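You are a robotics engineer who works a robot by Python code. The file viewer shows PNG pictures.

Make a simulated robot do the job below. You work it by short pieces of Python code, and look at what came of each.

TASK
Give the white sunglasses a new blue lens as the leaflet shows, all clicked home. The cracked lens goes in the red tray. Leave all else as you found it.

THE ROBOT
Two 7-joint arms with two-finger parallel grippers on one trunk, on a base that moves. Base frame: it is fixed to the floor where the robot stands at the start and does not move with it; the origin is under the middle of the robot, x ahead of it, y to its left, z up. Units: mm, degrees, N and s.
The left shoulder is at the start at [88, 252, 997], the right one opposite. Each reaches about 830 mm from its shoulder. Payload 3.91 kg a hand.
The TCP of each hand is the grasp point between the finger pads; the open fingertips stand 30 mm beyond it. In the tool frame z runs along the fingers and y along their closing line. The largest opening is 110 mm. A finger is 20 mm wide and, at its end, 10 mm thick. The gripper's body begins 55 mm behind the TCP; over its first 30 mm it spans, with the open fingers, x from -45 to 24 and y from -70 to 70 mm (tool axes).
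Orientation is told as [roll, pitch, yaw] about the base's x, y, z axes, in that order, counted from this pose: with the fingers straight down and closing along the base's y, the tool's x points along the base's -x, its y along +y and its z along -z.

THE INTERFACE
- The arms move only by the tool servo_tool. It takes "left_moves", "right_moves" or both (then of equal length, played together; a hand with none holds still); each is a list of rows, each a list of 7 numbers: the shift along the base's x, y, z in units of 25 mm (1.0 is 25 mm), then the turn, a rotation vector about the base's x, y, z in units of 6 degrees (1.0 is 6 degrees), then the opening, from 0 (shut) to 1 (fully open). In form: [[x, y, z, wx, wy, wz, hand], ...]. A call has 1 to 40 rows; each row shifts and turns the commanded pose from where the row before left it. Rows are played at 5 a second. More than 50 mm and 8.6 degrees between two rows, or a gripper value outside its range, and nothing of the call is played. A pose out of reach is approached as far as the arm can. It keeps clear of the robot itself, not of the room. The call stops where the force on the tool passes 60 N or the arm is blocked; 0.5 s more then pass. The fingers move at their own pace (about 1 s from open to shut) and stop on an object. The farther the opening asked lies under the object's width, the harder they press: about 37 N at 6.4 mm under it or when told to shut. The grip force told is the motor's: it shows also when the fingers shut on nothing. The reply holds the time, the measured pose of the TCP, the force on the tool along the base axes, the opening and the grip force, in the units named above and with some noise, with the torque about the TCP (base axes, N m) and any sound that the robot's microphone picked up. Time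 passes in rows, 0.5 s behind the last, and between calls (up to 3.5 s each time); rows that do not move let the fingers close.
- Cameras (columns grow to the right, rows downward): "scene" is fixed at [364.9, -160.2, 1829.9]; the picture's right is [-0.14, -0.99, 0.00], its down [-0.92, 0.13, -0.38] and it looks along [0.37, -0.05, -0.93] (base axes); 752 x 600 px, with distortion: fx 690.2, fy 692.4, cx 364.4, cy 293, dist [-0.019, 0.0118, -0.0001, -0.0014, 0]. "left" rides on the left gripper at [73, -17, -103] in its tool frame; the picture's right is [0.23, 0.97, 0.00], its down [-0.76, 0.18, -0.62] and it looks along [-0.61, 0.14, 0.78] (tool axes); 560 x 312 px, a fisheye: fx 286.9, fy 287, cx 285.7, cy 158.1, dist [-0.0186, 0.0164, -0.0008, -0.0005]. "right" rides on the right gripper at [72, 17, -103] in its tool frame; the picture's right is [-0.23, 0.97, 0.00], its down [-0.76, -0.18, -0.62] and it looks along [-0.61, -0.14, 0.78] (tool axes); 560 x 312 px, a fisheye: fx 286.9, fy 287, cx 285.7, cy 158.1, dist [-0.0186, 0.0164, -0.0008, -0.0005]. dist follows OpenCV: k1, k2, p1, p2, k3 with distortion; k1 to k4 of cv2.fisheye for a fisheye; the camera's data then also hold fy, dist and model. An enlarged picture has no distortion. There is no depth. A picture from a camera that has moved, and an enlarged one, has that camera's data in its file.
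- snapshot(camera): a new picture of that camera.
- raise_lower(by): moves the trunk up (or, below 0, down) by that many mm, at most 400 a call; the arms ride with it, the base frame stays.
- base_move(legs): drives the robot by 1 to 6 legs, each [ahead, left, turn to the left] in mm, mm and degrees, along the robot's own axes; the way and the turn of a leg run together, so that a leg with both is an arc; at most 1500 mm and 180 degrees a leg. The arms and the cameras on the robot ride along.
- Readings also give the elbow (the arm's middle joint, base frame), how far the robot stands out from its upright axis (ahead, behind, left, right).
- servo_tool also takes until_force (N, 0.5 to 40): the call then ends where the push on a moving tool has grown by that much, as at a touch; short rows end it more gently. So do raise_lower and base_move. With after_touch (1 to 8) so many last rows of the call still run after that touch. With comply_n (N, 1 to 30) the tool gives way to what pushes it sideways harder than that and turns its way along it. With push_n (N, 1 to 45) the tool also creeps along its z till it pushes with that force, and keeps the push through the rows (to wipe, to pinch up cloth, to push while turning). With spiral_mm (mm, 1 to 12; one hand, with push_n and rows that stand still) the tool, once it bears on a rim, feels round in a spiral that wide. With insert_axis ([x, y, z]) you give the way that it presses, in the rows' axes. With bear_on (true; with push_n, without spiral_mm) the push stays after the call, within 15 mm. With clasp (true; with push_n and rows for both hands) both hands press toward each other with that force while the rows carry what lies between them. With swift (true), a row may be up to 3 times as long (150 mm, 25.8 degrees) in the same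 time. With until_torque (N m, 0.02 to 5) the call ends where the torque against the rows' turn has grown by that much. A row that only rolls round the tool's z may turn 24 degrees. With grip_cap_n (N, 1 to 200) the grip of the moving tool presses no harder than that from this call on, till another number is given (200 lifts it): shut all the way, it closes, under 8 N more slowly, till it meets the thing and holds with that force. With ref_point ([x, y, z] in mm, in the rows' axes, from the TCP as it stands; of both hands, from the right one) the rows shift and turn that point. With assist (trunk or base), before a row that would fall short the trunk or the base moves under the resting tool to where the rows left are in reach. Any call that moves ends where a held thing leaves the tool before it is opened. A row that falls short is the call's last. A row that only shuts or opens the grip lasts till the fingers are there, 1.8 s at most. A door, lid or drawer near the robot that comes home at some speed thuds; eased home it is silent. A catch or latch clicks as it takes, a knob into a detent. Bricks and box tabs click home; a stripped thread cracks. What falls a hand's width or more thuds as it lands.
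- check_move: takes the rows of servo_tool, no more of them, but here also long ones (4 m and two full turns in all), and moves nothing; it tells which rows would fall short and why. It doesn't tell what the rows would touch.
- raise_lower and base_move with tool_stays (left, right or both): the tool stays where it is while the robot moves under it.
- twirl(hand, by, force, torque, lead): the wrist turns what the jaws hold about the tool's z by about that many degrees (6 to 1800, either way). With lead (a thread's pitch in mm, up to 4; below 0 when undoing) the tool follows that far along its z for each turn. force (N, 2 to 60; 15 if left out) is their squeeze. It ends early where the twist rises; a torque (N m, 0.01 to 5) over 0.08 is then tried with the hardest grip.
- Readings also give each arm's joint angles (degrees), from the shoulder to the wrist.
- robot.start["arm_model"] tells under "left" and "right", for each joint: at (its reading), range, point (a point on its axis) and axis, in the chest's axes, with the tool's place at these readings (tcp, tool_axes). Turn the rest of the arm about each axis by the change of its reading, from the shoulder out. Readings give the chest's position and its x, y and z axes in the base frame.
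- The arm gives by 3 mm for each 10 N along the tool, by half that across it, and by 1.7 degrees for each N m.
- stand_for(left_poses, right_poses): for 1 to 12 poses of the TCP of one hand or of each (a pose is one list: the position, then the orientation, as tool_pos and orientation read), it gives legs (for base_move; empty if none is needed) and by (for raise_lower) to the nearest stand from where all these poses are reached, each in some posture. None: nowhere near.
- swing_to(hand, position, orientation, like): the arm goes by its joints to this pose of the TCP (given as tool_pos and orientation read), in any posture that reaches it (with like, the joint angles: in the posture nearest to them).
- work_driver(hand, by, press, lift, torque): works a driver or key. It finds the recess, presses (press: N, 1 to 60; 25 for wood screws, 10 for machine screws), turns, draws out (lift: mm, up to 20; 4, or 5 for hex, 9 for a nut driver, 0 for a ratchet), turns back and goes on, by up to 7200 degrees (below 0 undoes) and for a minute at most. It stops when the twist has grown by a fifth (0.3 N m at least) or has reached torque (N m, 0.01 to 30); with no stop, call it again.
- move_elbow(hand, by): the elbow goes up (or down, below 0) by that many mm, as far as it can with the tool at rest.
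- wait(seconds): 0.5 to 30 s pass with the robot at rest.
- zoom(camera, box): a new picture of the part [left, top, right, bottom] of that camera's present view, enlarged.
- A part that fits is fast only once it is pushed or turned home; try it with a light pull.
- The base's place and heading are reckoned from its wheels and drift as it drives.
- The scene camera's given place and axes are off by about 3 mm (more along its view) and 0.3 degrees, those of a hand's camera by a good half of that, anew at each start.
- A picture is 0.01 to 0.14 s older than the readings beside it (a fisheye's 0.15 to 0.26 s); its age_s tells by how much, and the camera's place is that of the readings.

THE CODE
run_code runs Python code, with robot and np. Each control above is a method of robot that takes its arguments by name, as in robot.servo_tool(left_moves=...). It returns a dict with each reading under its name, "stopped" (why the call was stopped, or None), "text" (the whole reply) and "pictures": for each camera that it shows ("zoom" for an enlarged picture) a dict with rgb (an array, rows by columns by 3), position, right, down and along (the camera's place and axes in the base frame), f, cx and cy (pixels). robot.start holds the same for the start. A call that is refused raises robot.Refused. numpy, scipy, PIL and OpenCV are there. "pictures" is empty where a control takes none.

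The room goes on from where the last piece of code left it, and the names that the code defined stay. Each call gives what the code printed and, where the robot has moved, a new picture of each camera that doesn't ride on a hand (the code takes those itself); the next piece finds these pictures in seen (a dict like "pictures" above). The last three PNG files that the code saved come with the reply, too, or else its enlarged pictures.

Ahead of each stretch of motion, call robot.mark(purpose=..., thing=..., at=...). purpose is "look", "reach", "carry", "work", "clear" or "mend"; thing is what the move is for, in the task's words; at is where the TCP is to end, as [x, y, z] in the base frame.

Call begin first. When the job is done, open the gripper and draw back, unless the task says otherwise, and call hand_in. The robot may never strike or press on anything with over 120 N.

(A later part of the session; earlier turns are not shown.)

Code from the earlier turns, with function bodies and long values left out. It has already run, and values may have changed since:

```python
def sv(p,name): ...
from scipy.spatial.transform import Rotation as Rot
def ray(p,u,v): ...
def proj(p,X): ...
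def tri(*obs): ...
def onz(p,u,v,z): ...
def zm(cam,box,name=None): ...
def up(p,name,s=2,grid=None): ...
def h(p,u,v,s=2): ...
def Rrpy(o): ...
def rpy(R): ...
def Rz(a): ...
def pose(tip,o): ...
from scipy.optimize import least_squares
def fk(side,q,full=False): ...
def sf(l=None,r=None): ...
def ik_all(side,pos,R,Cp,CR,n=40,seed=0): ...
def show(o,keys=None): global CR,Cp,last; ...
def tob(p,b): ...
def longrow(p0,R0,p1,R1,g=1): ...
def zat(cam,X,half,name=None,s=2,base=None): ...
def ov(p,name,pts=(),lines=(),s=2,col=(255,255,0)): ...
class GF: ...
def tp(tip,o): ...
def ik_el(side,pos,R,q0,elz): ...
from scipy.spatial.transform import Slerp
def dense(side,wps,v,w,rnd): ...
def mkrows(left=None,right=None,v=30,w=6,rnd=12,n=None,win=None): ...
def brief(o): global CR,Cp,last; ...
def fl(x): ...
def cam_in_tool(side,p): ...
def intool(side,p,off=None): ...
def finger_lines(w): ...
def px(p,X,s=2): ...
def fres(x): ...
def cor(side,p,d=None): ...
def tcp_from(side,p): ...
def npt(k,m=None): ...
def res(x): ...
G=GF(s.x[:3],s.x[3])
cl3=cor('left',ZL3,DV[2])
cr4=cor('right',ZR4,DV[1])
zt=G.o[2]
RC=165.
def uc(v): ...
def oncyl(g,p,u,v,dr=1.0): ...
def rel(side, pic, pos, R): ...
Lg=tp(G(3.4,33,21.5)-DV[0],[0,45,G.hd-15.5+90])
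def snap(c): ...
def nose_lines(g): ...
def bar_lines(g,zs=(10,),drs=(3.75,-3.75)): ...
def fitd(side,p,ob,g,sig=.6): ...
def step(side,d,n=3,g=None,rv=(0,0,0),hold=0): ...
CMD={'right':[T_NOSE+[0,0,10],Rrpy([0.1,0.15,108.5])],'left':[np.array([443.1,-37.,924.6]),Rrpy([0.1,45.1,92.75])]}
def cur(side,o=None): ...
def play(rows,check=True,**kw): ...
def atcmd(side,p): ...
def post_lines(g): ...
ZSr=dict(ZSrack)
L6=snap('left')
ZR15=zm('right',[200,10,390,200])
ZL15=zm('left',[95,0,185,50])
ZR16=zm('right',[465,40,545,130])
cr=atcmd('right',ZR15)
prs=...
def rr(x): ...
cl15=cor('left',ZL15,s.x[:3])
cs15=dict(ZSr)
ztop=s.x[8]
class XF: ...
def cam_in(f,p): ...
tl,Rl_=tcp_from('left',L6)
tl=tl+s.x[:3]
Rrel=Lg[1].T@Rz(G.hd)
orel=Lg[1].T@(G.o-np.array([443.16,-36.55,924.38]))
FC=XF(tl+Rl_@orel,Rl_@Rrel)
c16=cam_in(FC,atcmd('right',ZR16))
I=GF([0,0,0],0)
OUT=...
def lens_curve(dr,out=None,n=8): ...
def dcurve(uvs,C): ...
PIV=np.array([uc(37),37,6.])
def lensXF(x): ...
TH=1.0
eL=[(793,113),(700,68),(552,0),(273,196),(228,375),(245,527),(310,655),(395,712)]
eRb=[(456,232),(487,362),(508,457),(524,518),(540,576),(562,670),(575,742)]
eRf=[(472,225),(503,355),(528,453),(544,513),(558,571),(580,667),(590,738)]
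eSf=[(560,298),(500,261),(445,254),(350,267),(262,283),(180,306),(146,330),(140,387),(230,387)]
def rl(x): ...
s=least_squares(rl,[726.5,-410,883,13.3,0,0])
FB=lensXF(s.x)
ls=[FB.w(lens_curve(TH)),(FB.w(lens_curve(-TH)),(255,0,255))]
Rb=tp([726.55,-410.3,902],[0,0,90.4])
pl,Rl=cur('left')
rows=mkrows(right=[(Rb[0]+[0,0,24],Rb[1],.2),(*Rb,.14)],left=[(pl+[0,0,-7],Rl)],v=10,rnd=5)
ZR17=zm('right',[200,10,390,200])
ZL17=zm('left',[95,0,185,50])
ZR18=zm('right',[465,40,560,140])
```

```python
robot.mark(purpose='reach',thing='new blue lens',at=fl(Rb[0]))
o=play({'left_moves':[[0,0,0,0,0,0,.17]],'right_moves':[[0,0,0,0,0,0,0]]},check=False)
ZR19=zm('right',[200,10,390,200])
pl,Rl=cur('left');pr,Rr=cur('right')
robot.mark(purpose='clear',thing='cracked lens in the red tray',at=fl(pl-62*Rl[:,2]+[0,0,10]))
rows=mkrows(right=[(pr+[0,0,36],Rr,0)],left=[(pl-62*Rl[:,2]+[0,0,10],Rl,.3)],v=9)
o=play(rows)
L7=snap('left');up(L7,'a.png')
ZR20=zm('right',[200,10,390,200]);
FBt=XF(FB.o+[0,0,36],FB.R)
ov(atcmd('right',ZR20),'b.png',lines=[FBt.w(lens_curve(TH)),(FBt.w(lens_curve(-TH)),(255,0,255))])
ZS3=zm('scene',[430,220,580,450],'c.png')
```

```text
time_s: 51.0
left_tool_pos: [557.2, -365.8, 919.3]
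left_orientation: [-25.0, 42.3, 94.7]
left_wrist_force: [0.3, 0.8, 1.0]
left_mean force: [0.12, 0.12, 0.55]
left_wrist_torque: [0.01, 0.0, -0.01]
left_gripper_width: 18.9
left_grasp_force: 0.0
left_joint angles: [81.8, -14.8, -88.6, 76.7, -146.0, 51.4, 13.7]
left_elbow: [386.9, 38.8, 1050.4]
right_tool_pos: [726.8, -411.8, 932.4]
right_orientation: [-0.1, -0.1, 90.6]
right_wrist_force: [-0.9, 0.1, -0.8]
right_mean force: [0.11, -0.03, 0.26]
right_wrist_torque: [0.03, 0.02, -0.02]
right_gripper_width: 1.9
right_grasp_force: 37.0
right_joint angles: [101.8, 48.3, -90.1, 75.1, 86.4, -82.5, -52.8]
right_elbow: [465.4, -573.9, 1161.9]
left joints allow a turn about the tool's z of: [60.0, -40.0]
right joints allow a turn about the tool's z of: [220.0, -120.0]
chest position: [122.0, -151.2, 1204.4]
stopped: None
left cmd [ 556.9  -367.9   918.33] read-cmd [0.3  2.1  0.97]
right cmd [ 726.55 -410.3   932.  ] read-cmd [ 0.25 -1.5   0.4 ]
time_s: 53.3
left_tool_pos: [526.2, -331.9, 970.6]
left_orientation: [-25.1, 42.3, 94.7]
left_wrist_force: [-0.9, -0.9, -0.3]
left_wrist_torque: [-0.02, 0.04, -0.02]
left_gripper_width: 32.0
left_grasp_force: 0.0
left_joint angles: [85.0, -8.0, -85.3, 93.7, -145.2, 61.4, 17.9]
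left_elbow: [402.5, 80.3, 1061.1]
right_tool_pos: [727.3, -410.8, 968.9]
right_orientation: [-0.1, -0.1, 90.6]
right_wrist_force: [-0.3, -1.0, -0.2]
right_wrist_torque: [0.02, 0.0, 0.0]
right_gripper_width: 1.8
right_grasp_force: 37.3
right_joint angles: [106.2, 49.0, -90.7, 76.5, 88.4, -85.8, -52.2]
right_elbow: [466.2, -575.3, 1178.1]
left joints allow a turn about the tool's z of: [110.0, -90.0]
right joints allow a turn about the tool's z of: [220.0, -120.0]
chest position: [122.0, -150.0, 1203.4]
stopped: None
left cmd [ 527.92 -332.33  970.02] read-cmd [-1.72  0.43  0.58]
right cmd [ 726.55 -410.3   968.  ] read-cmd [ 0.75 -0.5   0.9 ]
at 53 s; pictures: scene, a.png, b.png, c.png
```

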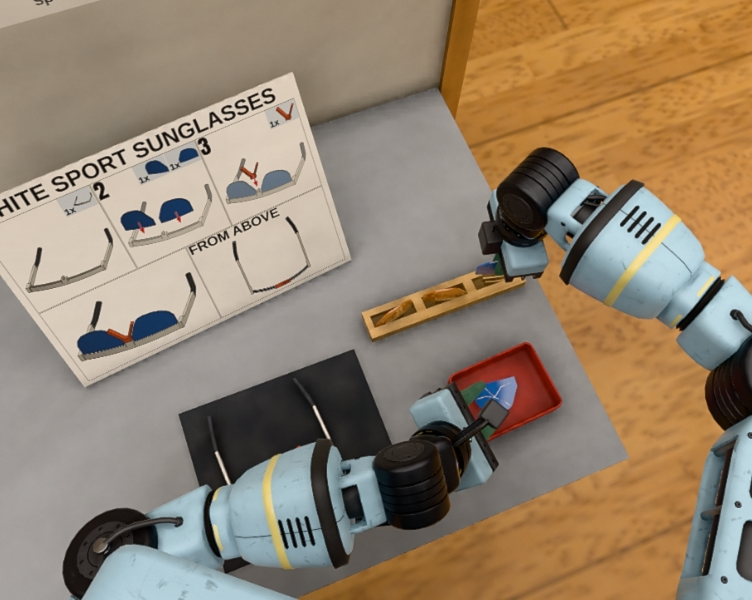

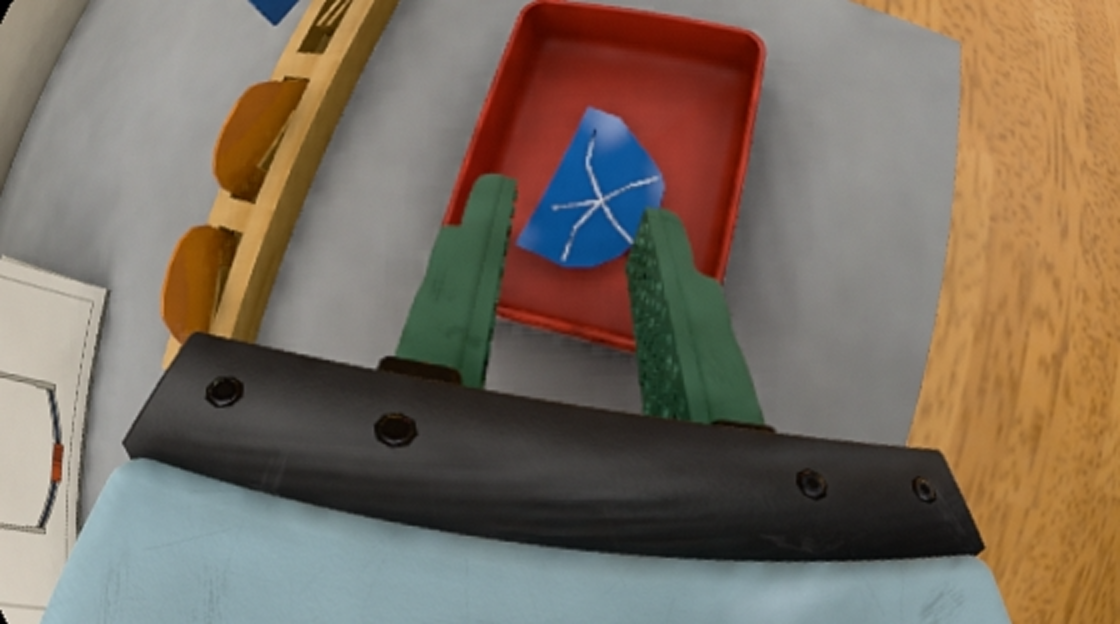

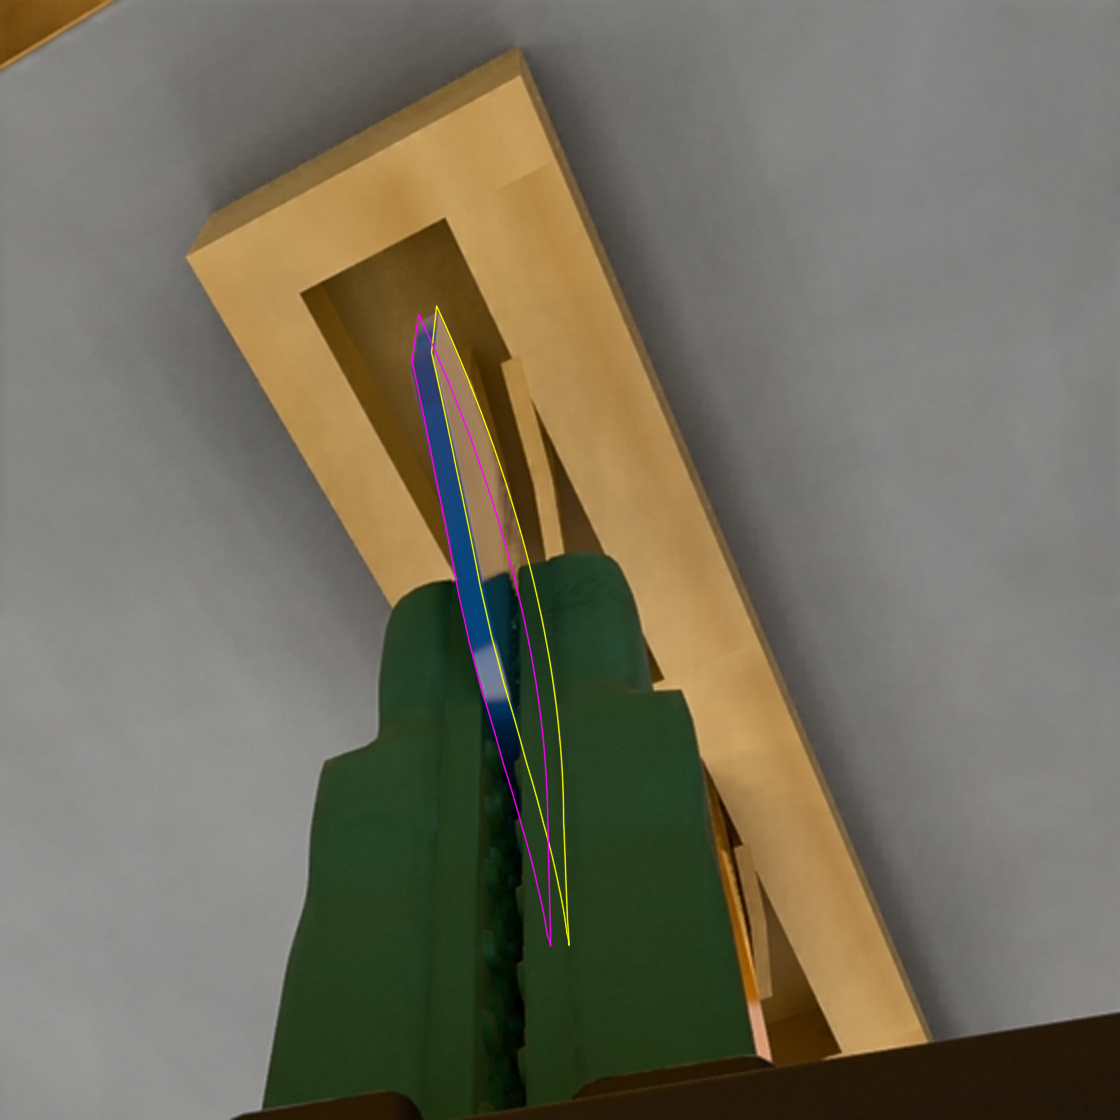

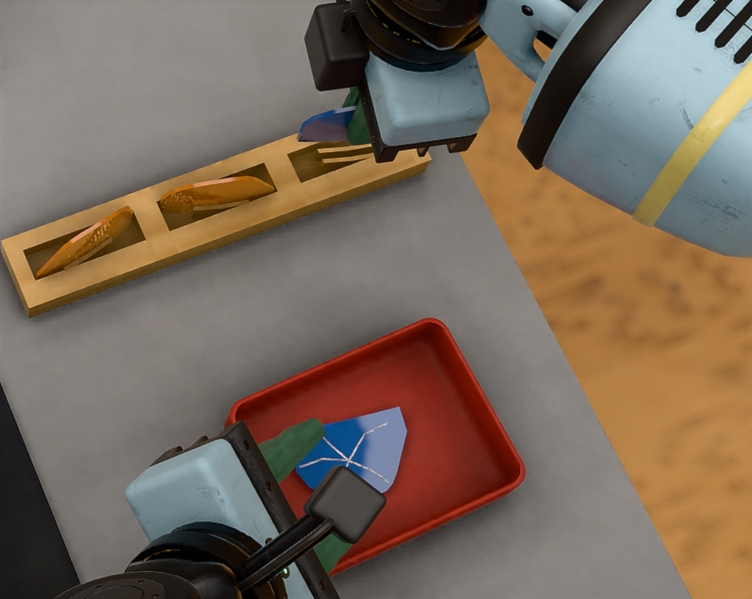

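```python
print('hinge back top inner',G.inv(tri(h(cl3,1000,777),h(cr4,480,968))[0]),'outer',G.inv(tri(h(cl3,1046,775),h(cr4,485,1006))[0]))
for uv in [(1012,780),(1039,778),(1037,1118),(1066,1118)]: print('temple top',G.inv(onz(*h(cl3,*uv),zt+9)))
for uv in [(477,937),(0,1026)]: print('temple bottom inner',G.inv(onz(*h(cr4,*uv),zt)))
for uv in [(480,930),(553,915)]: print('hinge bottom inner',G.inv(onz(*h(cr4,*uv),zt)))
for uv in [(480,968),(0,1058),(482,993),(0,1080)]: print('temple top',G.inv(onz(*h(cr4,*uv),zt+9)))
# lens in right tool
t,R=cur('right');LT_o=R.T@(FBt.o-t);LT_R=R.T@FBt.R
print('lens in tool',R.T@(FBt.w(PIV)-t))
G1=GF(G.o+[1.2,2.5,0],G.hd-.2)
Ri=tp(G1(uc(37)+.3,37,6+15.4),[0,0,G1.hd-12.96+90])
def corner_pose(X,tilt,yaw):
    R=Rrpy([0,tilt,yaw]);return np.array(X)-R@[-10,0,30],R
for tilt,dy,u in [(45,25,42),(50,30,42),(55,30,42),(45,40,45),(50,40,45),(40,25,42),(35,25,42)]:
    Lh=corner_pose(G1(u,72,9),tilt,G1.hd+90+dy);Lp=(Lh[0]+[0,0,60],Lh[1])
    lm=[longrow(*cur('left'),*Lp,0),longrow(*Lp,*Lh,0),[0]*7,[0]*7]
    rm=[[0]*7,longrow(*cur('right'),Ri[0]+[0,0,50],Ri[1],0),[0,0,-1,0,0,0,0],[0,0,-1,0,0,0,0]]
    print(tilt,dy,u,robot.check_move(left_moves=lm,right_moves=rm)['text'][:160])
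```

```text
hinge back top inner [29.69 68.37 10.76] outer [30.05 74.13 11.44]
temple top [31.28 69.87  9.  ]
temple top [31.31 73.23  9.  ]
temple top [79.89 69.74  9.  ]
temple top [80.23 73.73  9.  ]
temple bottom inner [30.53 70.91  0.  ]
temple bottom inner [100.94  70.68   0.  ]
hinge bottom inner [29.83 69.83  0.  ]
hinge bottom inner [19.45 69.64  0.  ]
temple top [29.68 69.51  9.  ]
temple top [98.68 69.54  9.  ]
temple top [30.44 73.76  9.  ]
temple top [100.21  73.36   9.  ]
lens in tool [-0.03  0.35 45.42]
45 25 42 every row is in reach
50 30 42 every row is in reach
55 30 42 every row is in reach
45 40 45 every row is in reach
50 40 45 every row is in reach
40 25 42 every row is in reach
35 25 42 every row is in reach
at 53 s; pictures: scene
```

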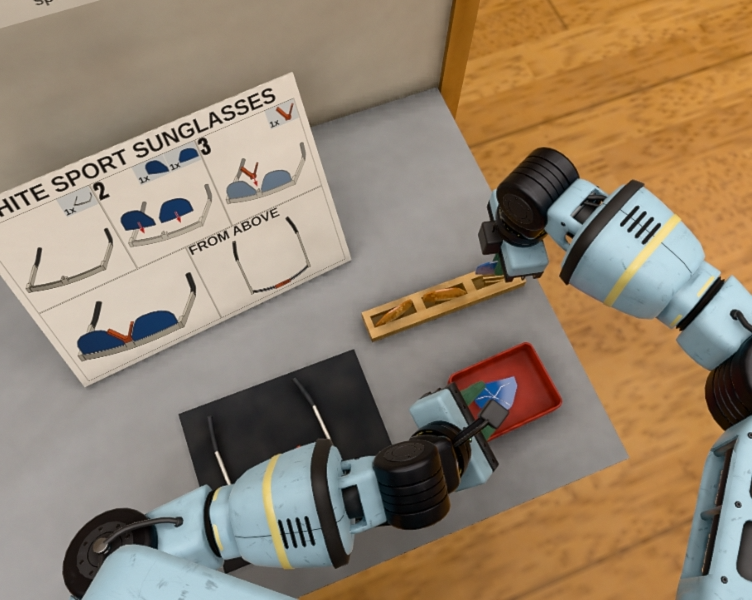

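```python
Lh=corner_pose(G1(43,71.7,9),45,G1.hd+90+35)
pl,Rl=cur('left');pr,Rr=cur('right')
rows=mkrows(left=[(pl+[-18,62,22],Slerp([0,1],Rot.from_matrix([Rl,Lh[1]]))(.18).as_matrix(),.24),(Lh[0]+[0,0,68],Lh[1],0),(Lh[0]+[0,0,14],Lh[1],0)],
            right=[(pr+[-28,36,30],Rr,0),(Ri[0]+[0,0,64],Ri[1],0),(Ri[0]+[0,0,22],Ri[1],0)],v=30,rnd=12,win={'left':(0,.75),'right':(.15,1)})
p=pr.copy();q=pl.copy()
for r,l in zip(rows['right_moves'],rows['left_moves']):
    p+=np.array(r[:3])*25;q+=np.array(l[:3])*25;print(np.round(G.inv(p-[0,0,45.4])),np.round(G.inv(q+Lh[1]@[-10,0,30])),end=' | ')
print()
robot.mark(purpose='carry',thing='new blue lens to the white sunglasses',at=fl(Ri[0]))
o=play(rows)
L8=snap('left');up(L8,'a.png')
BOXI=[200,10,390,200]
ZR21=zm('right',BOXI)
def held(): 
    t,R=cur('right');return XF(t+R@LT_o,R@LT_R)
def lens_lines(f): return [(f.w(lens_curve(TH)),(0,255,255)),(f.w(lens_curve(-TH)),(255,0,255))]
ov(atcmd('right',ZR21),'b.png',lines=bar_lines(G1)+post_lines(G1))
def temple_lines(g): return [g.w([[30,69.7,9],[110,69.7,9]]),g.w([[30,73.7,9],[110,73.7,9]]),g.w([[30,68.7,11],[30,74.7,11],[10.5,74.7,11],[10.5,68.7,11],[30,68.7,11]])]
ZL21=zat('left',G1(25,62,12),85);ov(atcmd('left',ZL21),'c.png',lines=bar_lines(G1)+temple_lines(G1))
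```

```text
[ 161. -391.   40.] [   5. -262.   61.] | [ 161. -391.   40.] [   5. -249.   65.] | [ 161. -391.   40.] [   6. -229.   72.] | [ 160. -389.   42.] [   8. -201.   80.] | [ 157. -381.   47.] [  11. -170.   81.] | [ 152. -366.   58.] [  16. -140.   81.] | [ 144. -343.   69.] [  20. -109.   80.] | [ 133. -312.   70.] [ 24. -78.  80.] | [ 121. -279.   70.] [ 28. -47.  79.] | [ 109. -246.   70.] [ 33. -16.  79.] | [  97. -213.   70.] [37. 14. 78.] | [  86. -181.   70.] [41. 45. 77.] | [  74. -148.   70.] [45. 70. 71.] | [  62. -115.   70.] [45. 74. 49.] | [ 50. -83.  70.] [45. 74. 32.] | [ 39. -50.  70.] [45. 74. 24.] | [ 27. -17.  70.] [45. 74. 23.] | [15. 15. 70.] [45. 74. 23.] | [ 8. 36. 63.] [45. 74. 23.] | [ 7. 39. 44.] [45. 74. 23.] | [ 7. 39. 32.] [45. 74. 23.] | [ 7. 39. 28.] [45. 74. 23.] | 
time_s: 58.0
left_tool_pos: [459.7, 4.1, 934.9]
left_orientation: [-0.3, 44.7, 142.9]
left_wrist_force: [0.8, -0.2, 0.1]
left_wrist_torque: [0.04, 0.02, -0.02]
left_gripper_width: 0.0
left_grasp_force: 26.8
left_joint angles: [67.7, 49.6, -73.2, 137.6, -147.1, 61.4, 39.2]
left_elbow: [225.3, 364.8, 1040.5]
right_tool_pos: [446.5, -50.6, 957.5]
right_orientation: [-0.2, -0.1, 95.3]
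right_wrist_force: [-0.5, 0.3, 0.3]
right_wrist_torque: [-0.05, -0.04, 0.0]
right_gripper_width: 1.8
right_grasp_force: 37.2
right_joint angles: [104.6, 8.3, -93.4, 106.2, 83.5, -87.4, 13.8]
right_elbow: [517.3, -352.8, 1165.8]
left joints allow a turn about the tool's z of: [250.0, -200.0]
right joints allow a turn about the tool's z of: [160.0, -180.0]
chest position: [122.1, -150.0, 1203.0]
stopped: None
left cmd [459.86   2.61 933.43] read-cmd [-0.16  1.49  1.47]
right cmd [445.33 -50.82 955.55] read-cmd [1.17 0.22 1.95]
at 58 s; pictures: scene, a.png, b.png, c.png
```

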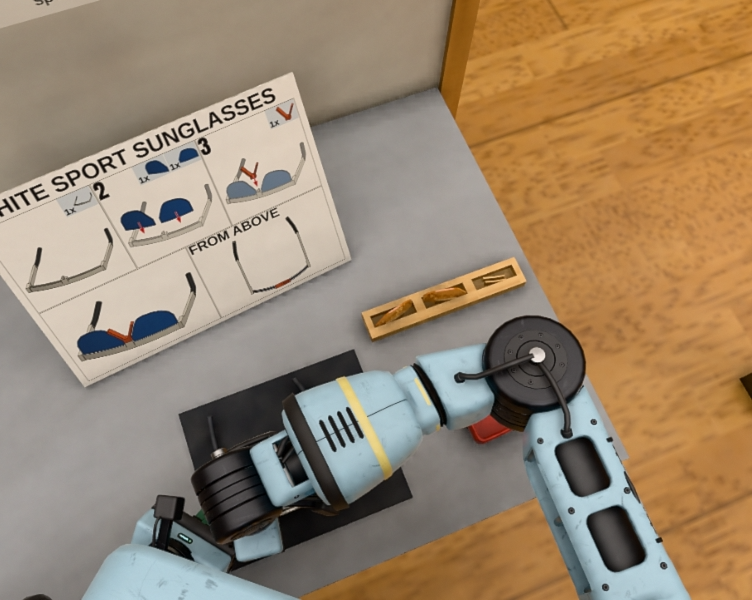

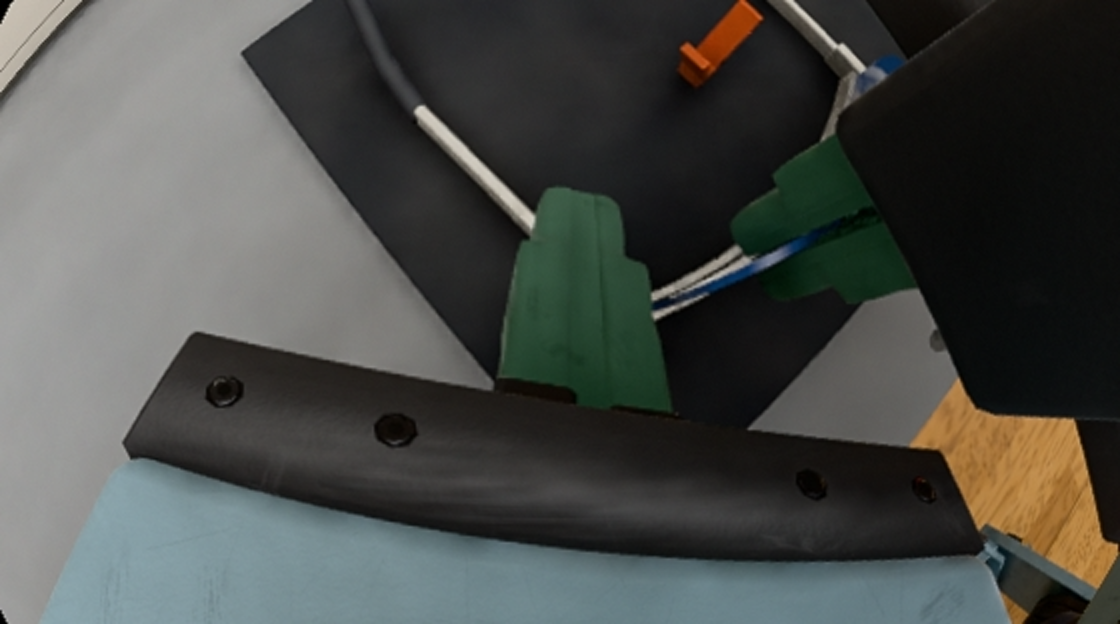

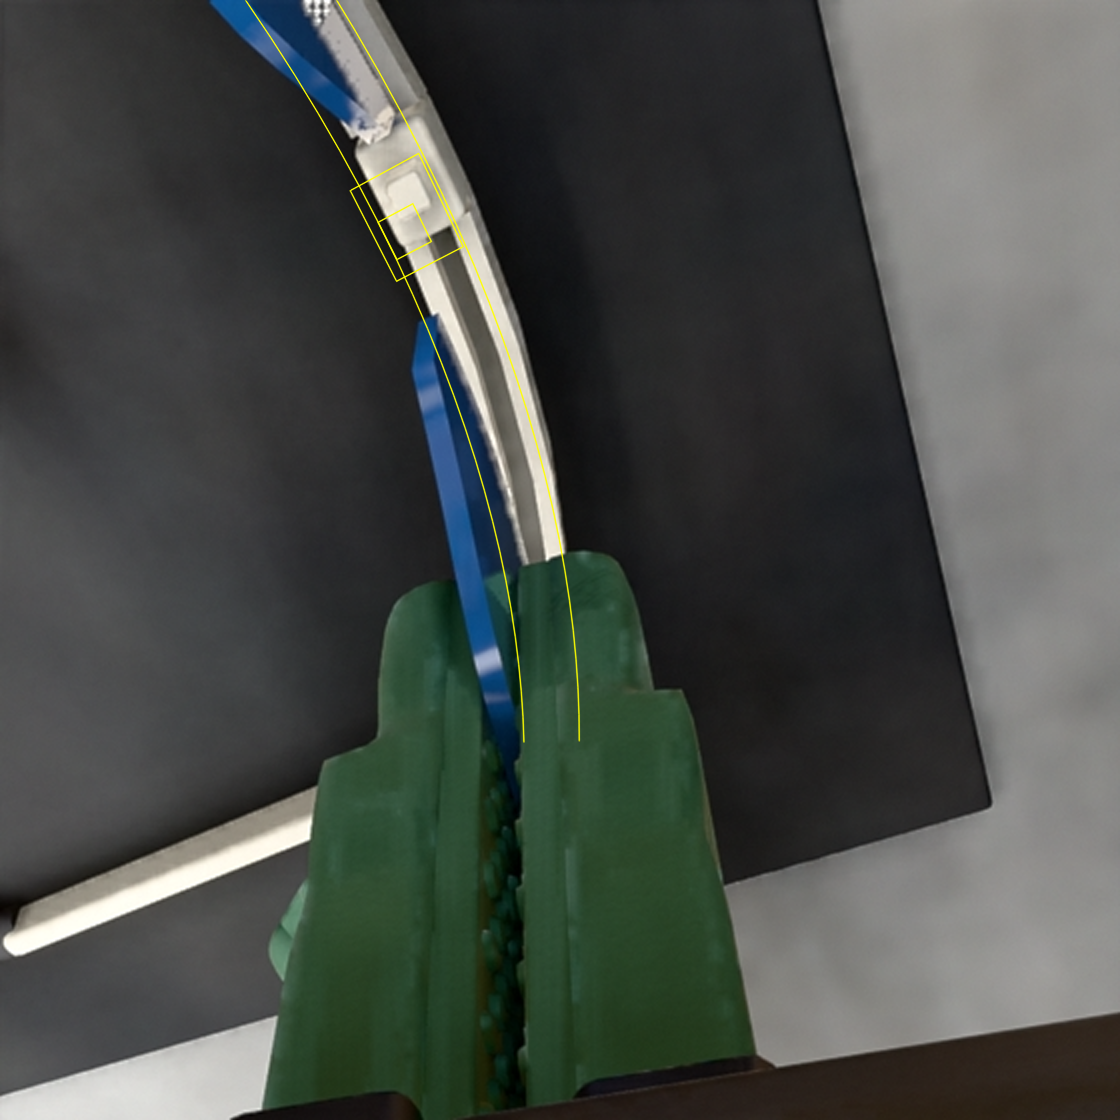

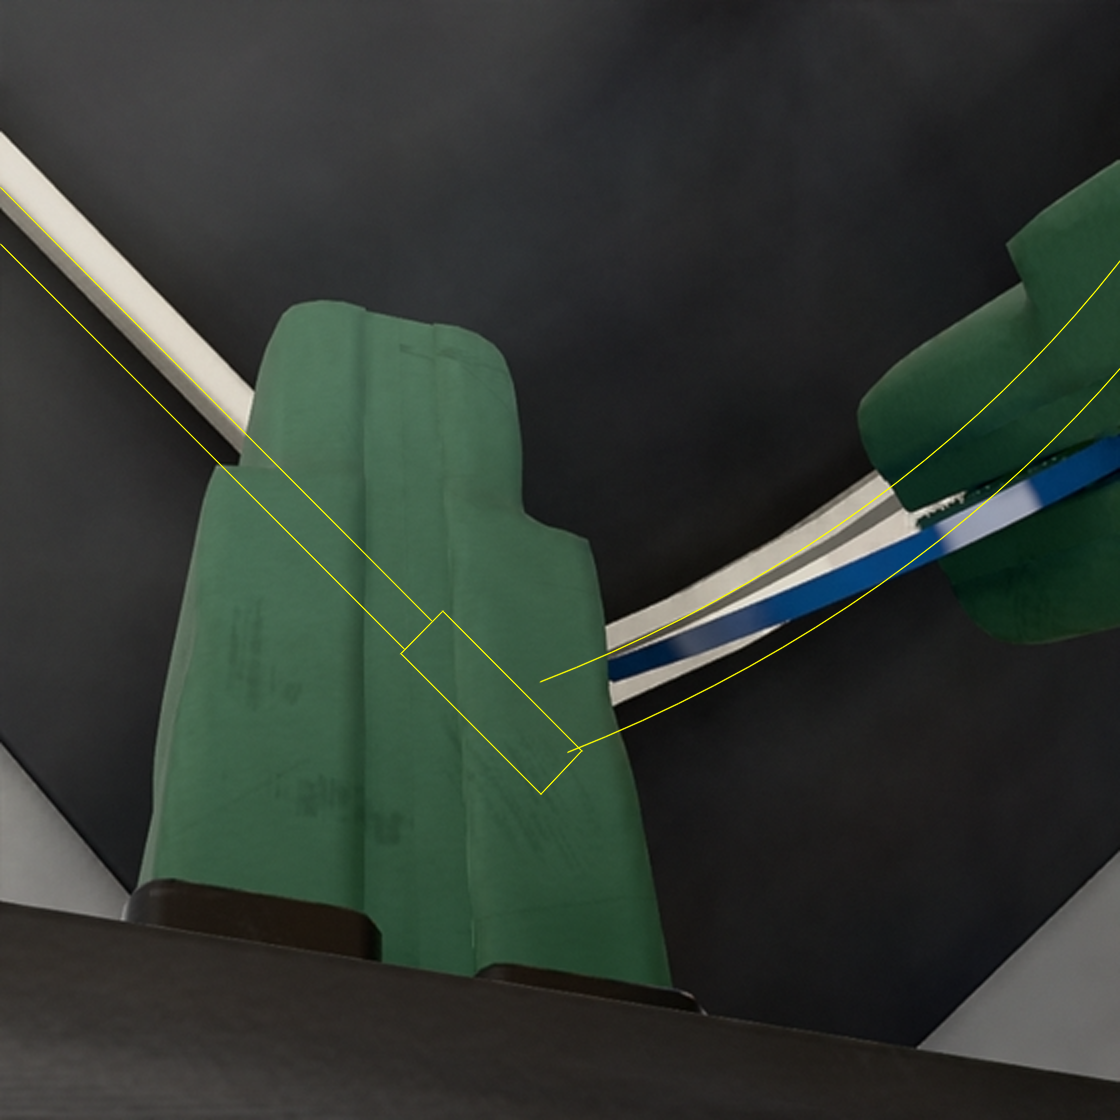

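```python
BOXP=[245,15,315,85]
ZR22=zm('right',BOXP);up(ZR22,'a.png')
ZR23=zm('right',[245,55,315,125]);up(ZR23,'b.png')
ZL22=zm('left',[190,0,390,200]);up(ZL22,'c.png')
print(tcp_from('right',ZR22)[0],rpy(tcp_from('right',ZR22)[1]),tcp_from('left',ZL22)[0],rpy(tcp_from('left',ZL22)[1]),rpy(CMD['right'][1]))
```

```text
[446.38 -50.95 955.88] [-0.06 -0.29 95.09] [459.46   3.84 933.64] [ -0.42  44.9  142.8 ] [ 0.   0.  95.1]
at 58 s; pictures: a.png, b.png, c.png
```

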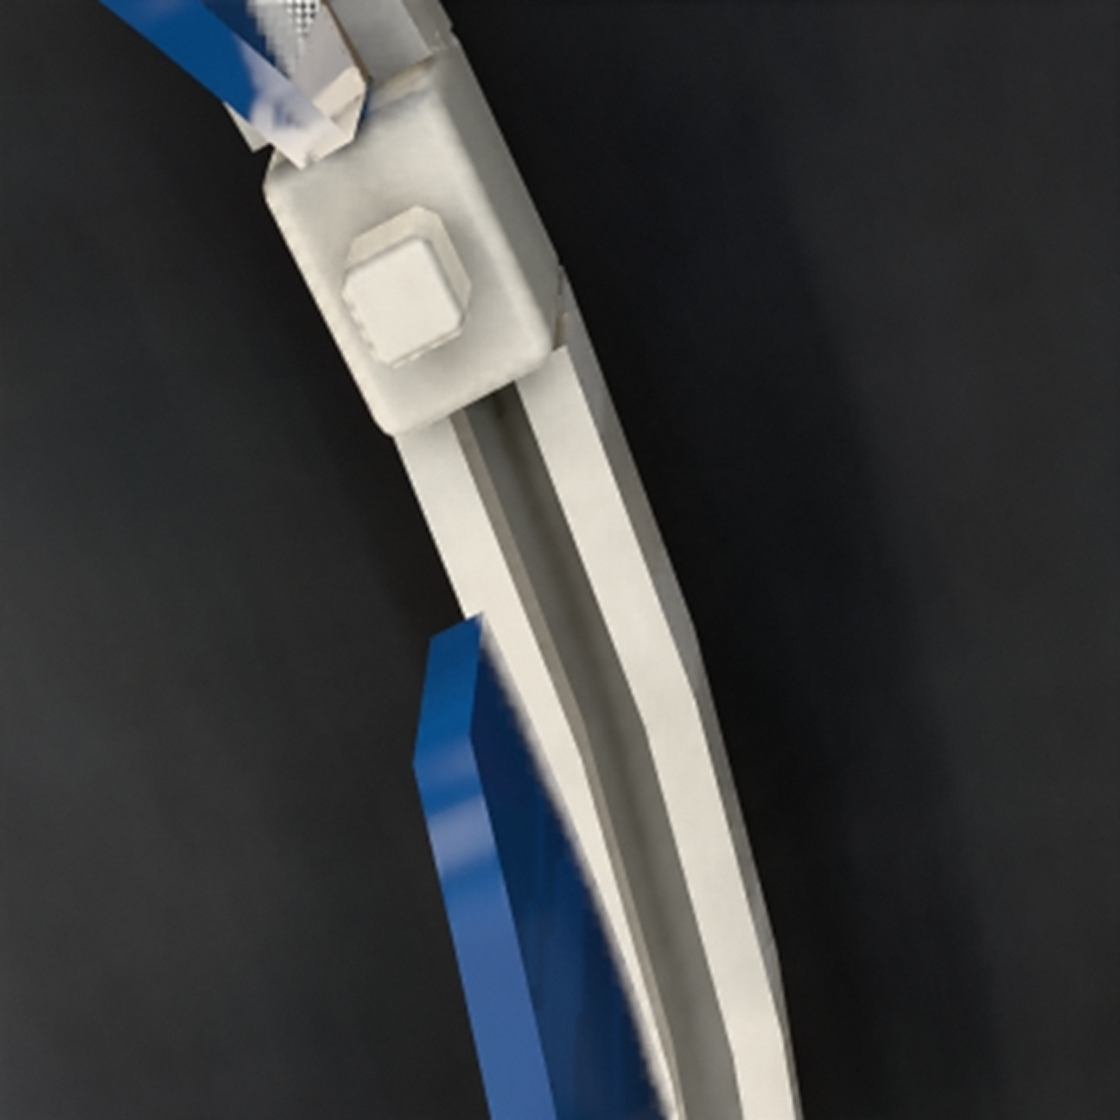

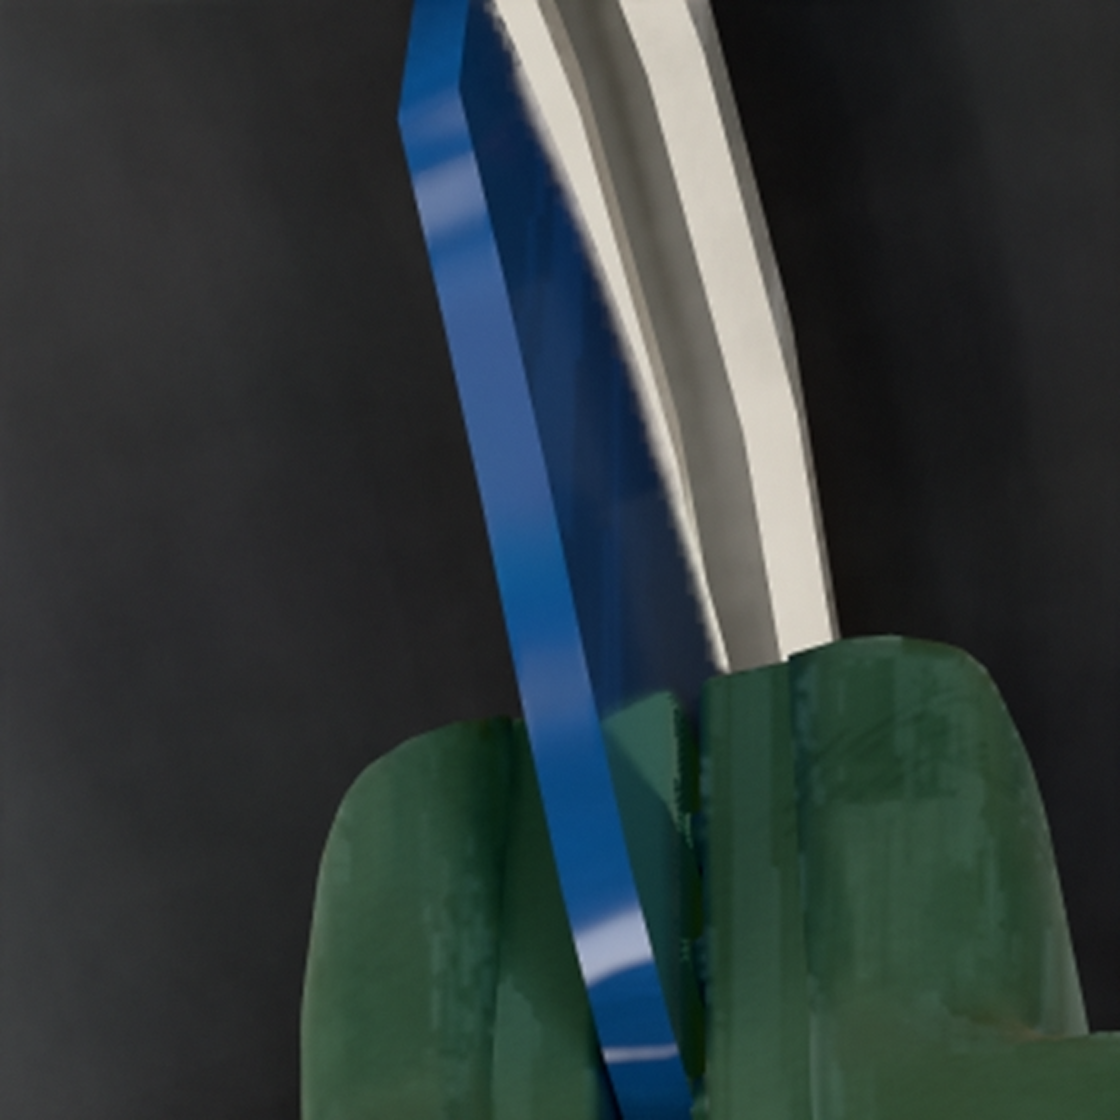

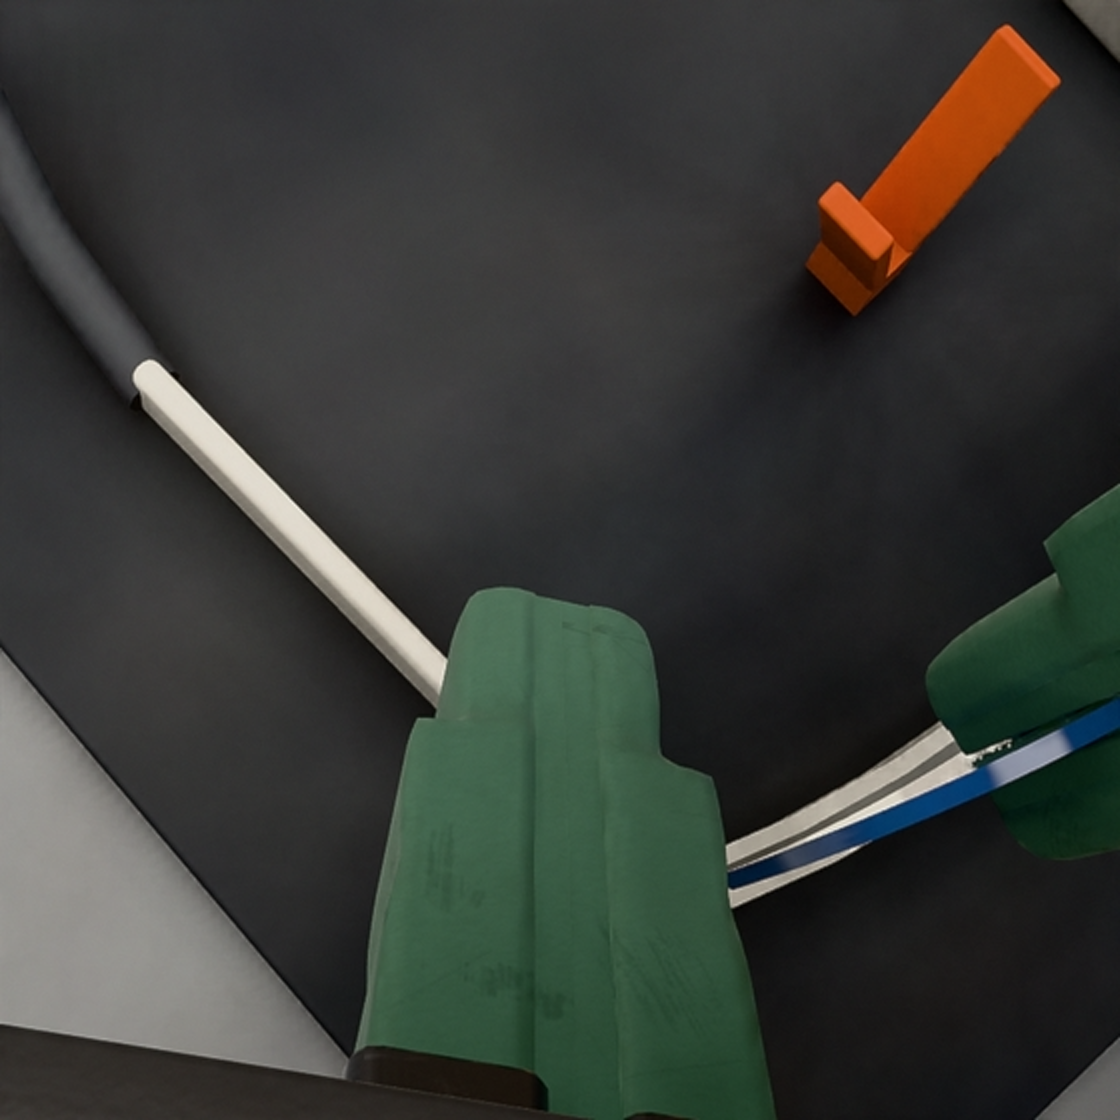

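```python
CMD['right'][0]=np.array([446.0,-50.8,956.3]);CMD['right'][1]=Rrpy([-.1,-.15,95.2])
CMD['left'][0]=np.array([459.7,3.6,934.0]);CMD['left'][1]=Rrpy([-.3,44.85,142.9])
c22=atcmd('right',ZR22);c23=atcmd('right',ZR23);c21=atcmd('right',ZR21);cl22=atcmd('left',ZL22);cl21=atcmd('left',ZL21)
pc=np.array([onz(*h(c22,*uv),zt+14.7) for uv in [(260,180),(432,90),(556,358),(386,440)]]);print(G1.inv(pc),G1.inv(pc.mean(0)))
def U(c,uvs,z,g=None): return (g or G1).inv(np.array([onz(*h(c,*uv),zt+z) for uv in uvs]))
print('groove back',U(c22,[(449,413),(582,753)],10),U(c23,[(680,468),(730,670)],10))
print('groove front',U(c22,[(514,383),(648,727)],10),U(c23,[(743,433),(783,660)],10))
print('outer front',U(c22,[(567,346),(697,703)],10),U(c23,[(797,415),(833,640)],10))
print('outer front bottom',U(c22,[(563,266),(695,630)],0),U(c23,[(792,325)],0))
print('peg top',U(c22,[(340,278),(423,236),(465,325),(385,365)],18.7))
print('temple R cam',U(c21,[(10,928),(313,811),(15,956),(310,840)],9),U(c21,[(20,905),(317,788)],0))
print('temple L cam',U(cl22,[(160,362),(447,659),(140,387),(440,697)],9))
print('bar L cam back',U(cl21,[(606,624),(720,577),(880,478)],10),'groove back',U(cl21,[(607,651),(730,598),(895,497)],10),'front',U(cl21,[(612,708),(780,630)],10))
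ch=cam_in(held(),c22)
for uv,dr in [((431,638),-1),((483,612),1),((413,765),-1),((470,738),1)]:
    print(uv,onz(*h(ch,*uv),6),onz(*h(ch,*uv),19))
```

```text
[[ 2.65 -8.11 14.7 ]
 [-4.8  -7.98 14.7 ]
 [-4.75  2.65 14.7 ]
 [ 2.79  2.42 14.7 ]] [-1.03 -2.75 14.7 ]
groove back [[ 0.79  3.62 10.  ]
 [ 2.08 18.5  10.  ]] [[ 5.1  33.96 10.  ]
 [ 7.16 43.31 10.  ]]
groove front [[-2.15  3.76 10.  ]
 [-0.98 18.74 10.  ]] [[ 2.04 33.72 10.  ]
 [ 4.87 43.89 10.  ]]
outer front [[-4.74  3.44 10.  ]
 [-3.33 18.74 10.  ]] [[-0.34 33.99 10.  ]
 [ 2.52 43.98 10.  ]]
outer front bottom [[-4.74  2.63  0.  ]
 [-3.29 18.79  0.  ]] [[-0.33 34.08  0.  ]]
peg top [[ 0.87 -4.38 18.7 ]
 [-2.68 -4.3  18.7 ]
 [-2.65 -0.8  18.7 ]
 [ 0.81 -0.87 18.7 ]]
temple R cam [[103.81  63.93   9.  ]
 [ 51.29  65.07   9.  ]
 [106.65  68.84   9.  ]
 [ 54.3   69.34   9.  ]] [[106.33  65.89   0.  ]
 [ 52.75  66.89   0.  ]]
temple L cam [[109.46  66.4    9.  ]
 [ 58.75  67.09   9.  ]
 [108.73  70.44   9.  ]
 [ 55.94  71.17   9.  ]]
bar L cam back [[17.46 58.44 10.  ]
 [12.36 46.32 10.  ]
 [ 7.33 26.16 10.  ]] groove back [[15.5  60.35 10.  ]
 [10.13 47.13 10.  ]
 [ 4.81 26.44 10.  ]] front [[11.17 64.15 10.  ]
 [ 4.12 45.7  10.  ]]
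(431, 638) [1.42 6.5  6.  ] [-1.13  3.23 19.  ]
(483, 612) [-0.8   6.51  6.  ] [-3.16  3.23 19.  ]
(413, 765) [ 4.3  10.45  6.  ] [ 1.5   6.83 19.  ]
(470, 738) [ 1.83 10.49  6.  ] [-0.75  6.87 19.  ]
at 58 s; pictures: none, as the robot has not moved
```

```python
G2=GF(G1(-1.03,-2.75,0),G1.hd-0.8)
gc=G2.inv(G1.w([(-0.68,3.7,10),(0.55,18.6,10),(3.57,33.85,10),(6.0,43.6,10)]));print(gc,gc[:,0]-uc(gc[:,1]))
TH=1.1
OUT[[0,1,-1],0]=[5.85,6.2,5.85]
LT_o=LT_o+LT_R@np.array([0.2,0.65,0])
def tool_for_lens(g,dz):
    R=Rz(g.hd)@LT_R.T;return g.o+[0,0,dz]-R@LT_o,R
tgt=tool_for_lens(G2,11);print(tgt[0],rpy(tgt[1]))
# keep the tool upright: the pads have squared the lens
t,R=cur('right');piv_t=LT_o+LT_R@PIV
Rup=Rrpy([0,0,90-12.96]);LT_R=Rup.T;LT_o=piv_t-LT_R@PIV
tgt=tool_for_lens(G2,11);print(tgt[0],rpy(tgt[1]))
Lh=corner_pose(G2(57,72.3,9),45,G1.hd+90+35)
robot.mark(purpose='reach',thing='frame of the white sunglasses (steady it by the temple)',at=fl(Lh[0]))
rows=mkrows(left=[(Lh[0]+[0,0,1.5],CMD['left'][1],0)],right=[(*tgt,0)],v=6)
o=play(rows)
robot.mark(purpose='work',thing='frame of the white sunglasses (hold it down)',at=fl(Lh[0]))
o=play({'left_moves':[[0,0,0,0,0,0,0]]*4},check=False,push_n=9,insert_axis=[0,0,-1],bear_on=True)
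def groove_lines(g): return [(l,(255,255,0)) for l in bar_lines(g,drs=(1.5,-1.5))]
ZR24=zm('right',BOXP);up(ZR24,'a.png')
ZR25=zm('right',BOXI);ov(atcmd('right',ZR25),'b.png',lines=groove_lines(G2)+lens_lines(held())+temple_lines(G2))
ZL24=zat('left',G2(12,58,14),48);up(ZL24,'c.png')
```

```text
[[ 0.26  6.45 10.  ]
 [ 1.28 21.37 10.  ]
 [ 4.09 36.66 10.  ]
 [ 6.38 46.44 10.  ]] [ 0.13 -0.11 -0.04 -0.29]
[445.34 -54.35 944.56] [-0.53  0.15 94.31]
[445.77 -54.43 944.56] [ 0.   0.  94.3]
time_s: 59.7
left_tool_pos: [473.1, 3.1, 919.6]
left_orientation: [-0.3, 44.7, 142.9]
left_wrist_force: [0.1, -0.4, 0.3]
left_wrist_torque: [0.0, -0.01, -0.03]
left_gripper_width: 0.0
left_grasp_force: 26.7
left_joint angles: [66.9, 48.2, -73.6, 133.4, -147.3, 58.8, 37.4]
left_elbow: [232.4, 360.8, 1039.9]
right_tool_pos: [445.8, -55.1, 945.1]
right_orientation: [0.0, 0.4, 94.2]
right_wrist_force: [-0.1, -0.4, 0.1]
right_wrist_torque: [0.02, 0.01, -0.01]
right_gripper_width: 1.8
right_grasp_force: 36.4
right_joint angles: [103.9, 8.5, -95.1, 106.1, 82.7, -86.3, 14.8]
right_elbow: [514.0, -353.8, 1161.3]
left joints allow a turn about the tool's z of: [250.0, -200.0]
right joints allow a turn about the tool's z of: [160.0, -180.0]
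chest position: [122.2, -151.7, 1203.9]
stopped: None
left cmd [474.06   4.13 920.93] read-cmd [-0.96 -1.03 -1.33]
right cmd [445.77 -54.43 944.56] read-cmd [ 0.03 -0.67  0.54]
time_s: 60.6
left_tool_pos: [473.7, 3.4, 920.9]
left_orientation: [-0.5, 45.4, 142.6]
left_wrist_force: [-0.5, 1.4, 9.8]
left_mean force: [-0.29, 0.9, 7.16]
left_still pressing with: 9
left_wrist_torque: [-0.09, -0.13, 0.01]
left_gripper_width: 0.0
left_grasp_force: 26.6
left_joint angles: [66.4, 48.5, -73.5, 133.4, -148.1, 58.0, 37.3]
left_elbow: [228.5, 357.8, 1036.4]
right_tool_pos: [445.7, -55.1, 944.8]
right_orientation: [0.0, 0.4, 94.2]
right_wrist_force: [0.9, 1.0, 0.3]
right_mean force: [0.11, 0.4, -0.33]
right_wrist_torque: [0.02, 0.01, 0.0]
right_gripper_width: 1.8
right_grasp_force: 36.9
right_joint angles: [103.8, 8.5, -95.2, 106.0, 82.7, -86.2, 14.7]
right_elbow: [514.0, -353.8, 1161.3]
left joints allow a turn about the tool's z of: [250.0, -200.0]
chest position: [120.9, -151.2, 1204.7]
stopped: None
left cmd [474.06   4.13 920.93] read-cmd [-0.36 -0.73 -0.03]
  (cmd reset to reading)
at 61 s; pictures: scene, a.png, b.png, c.png
```

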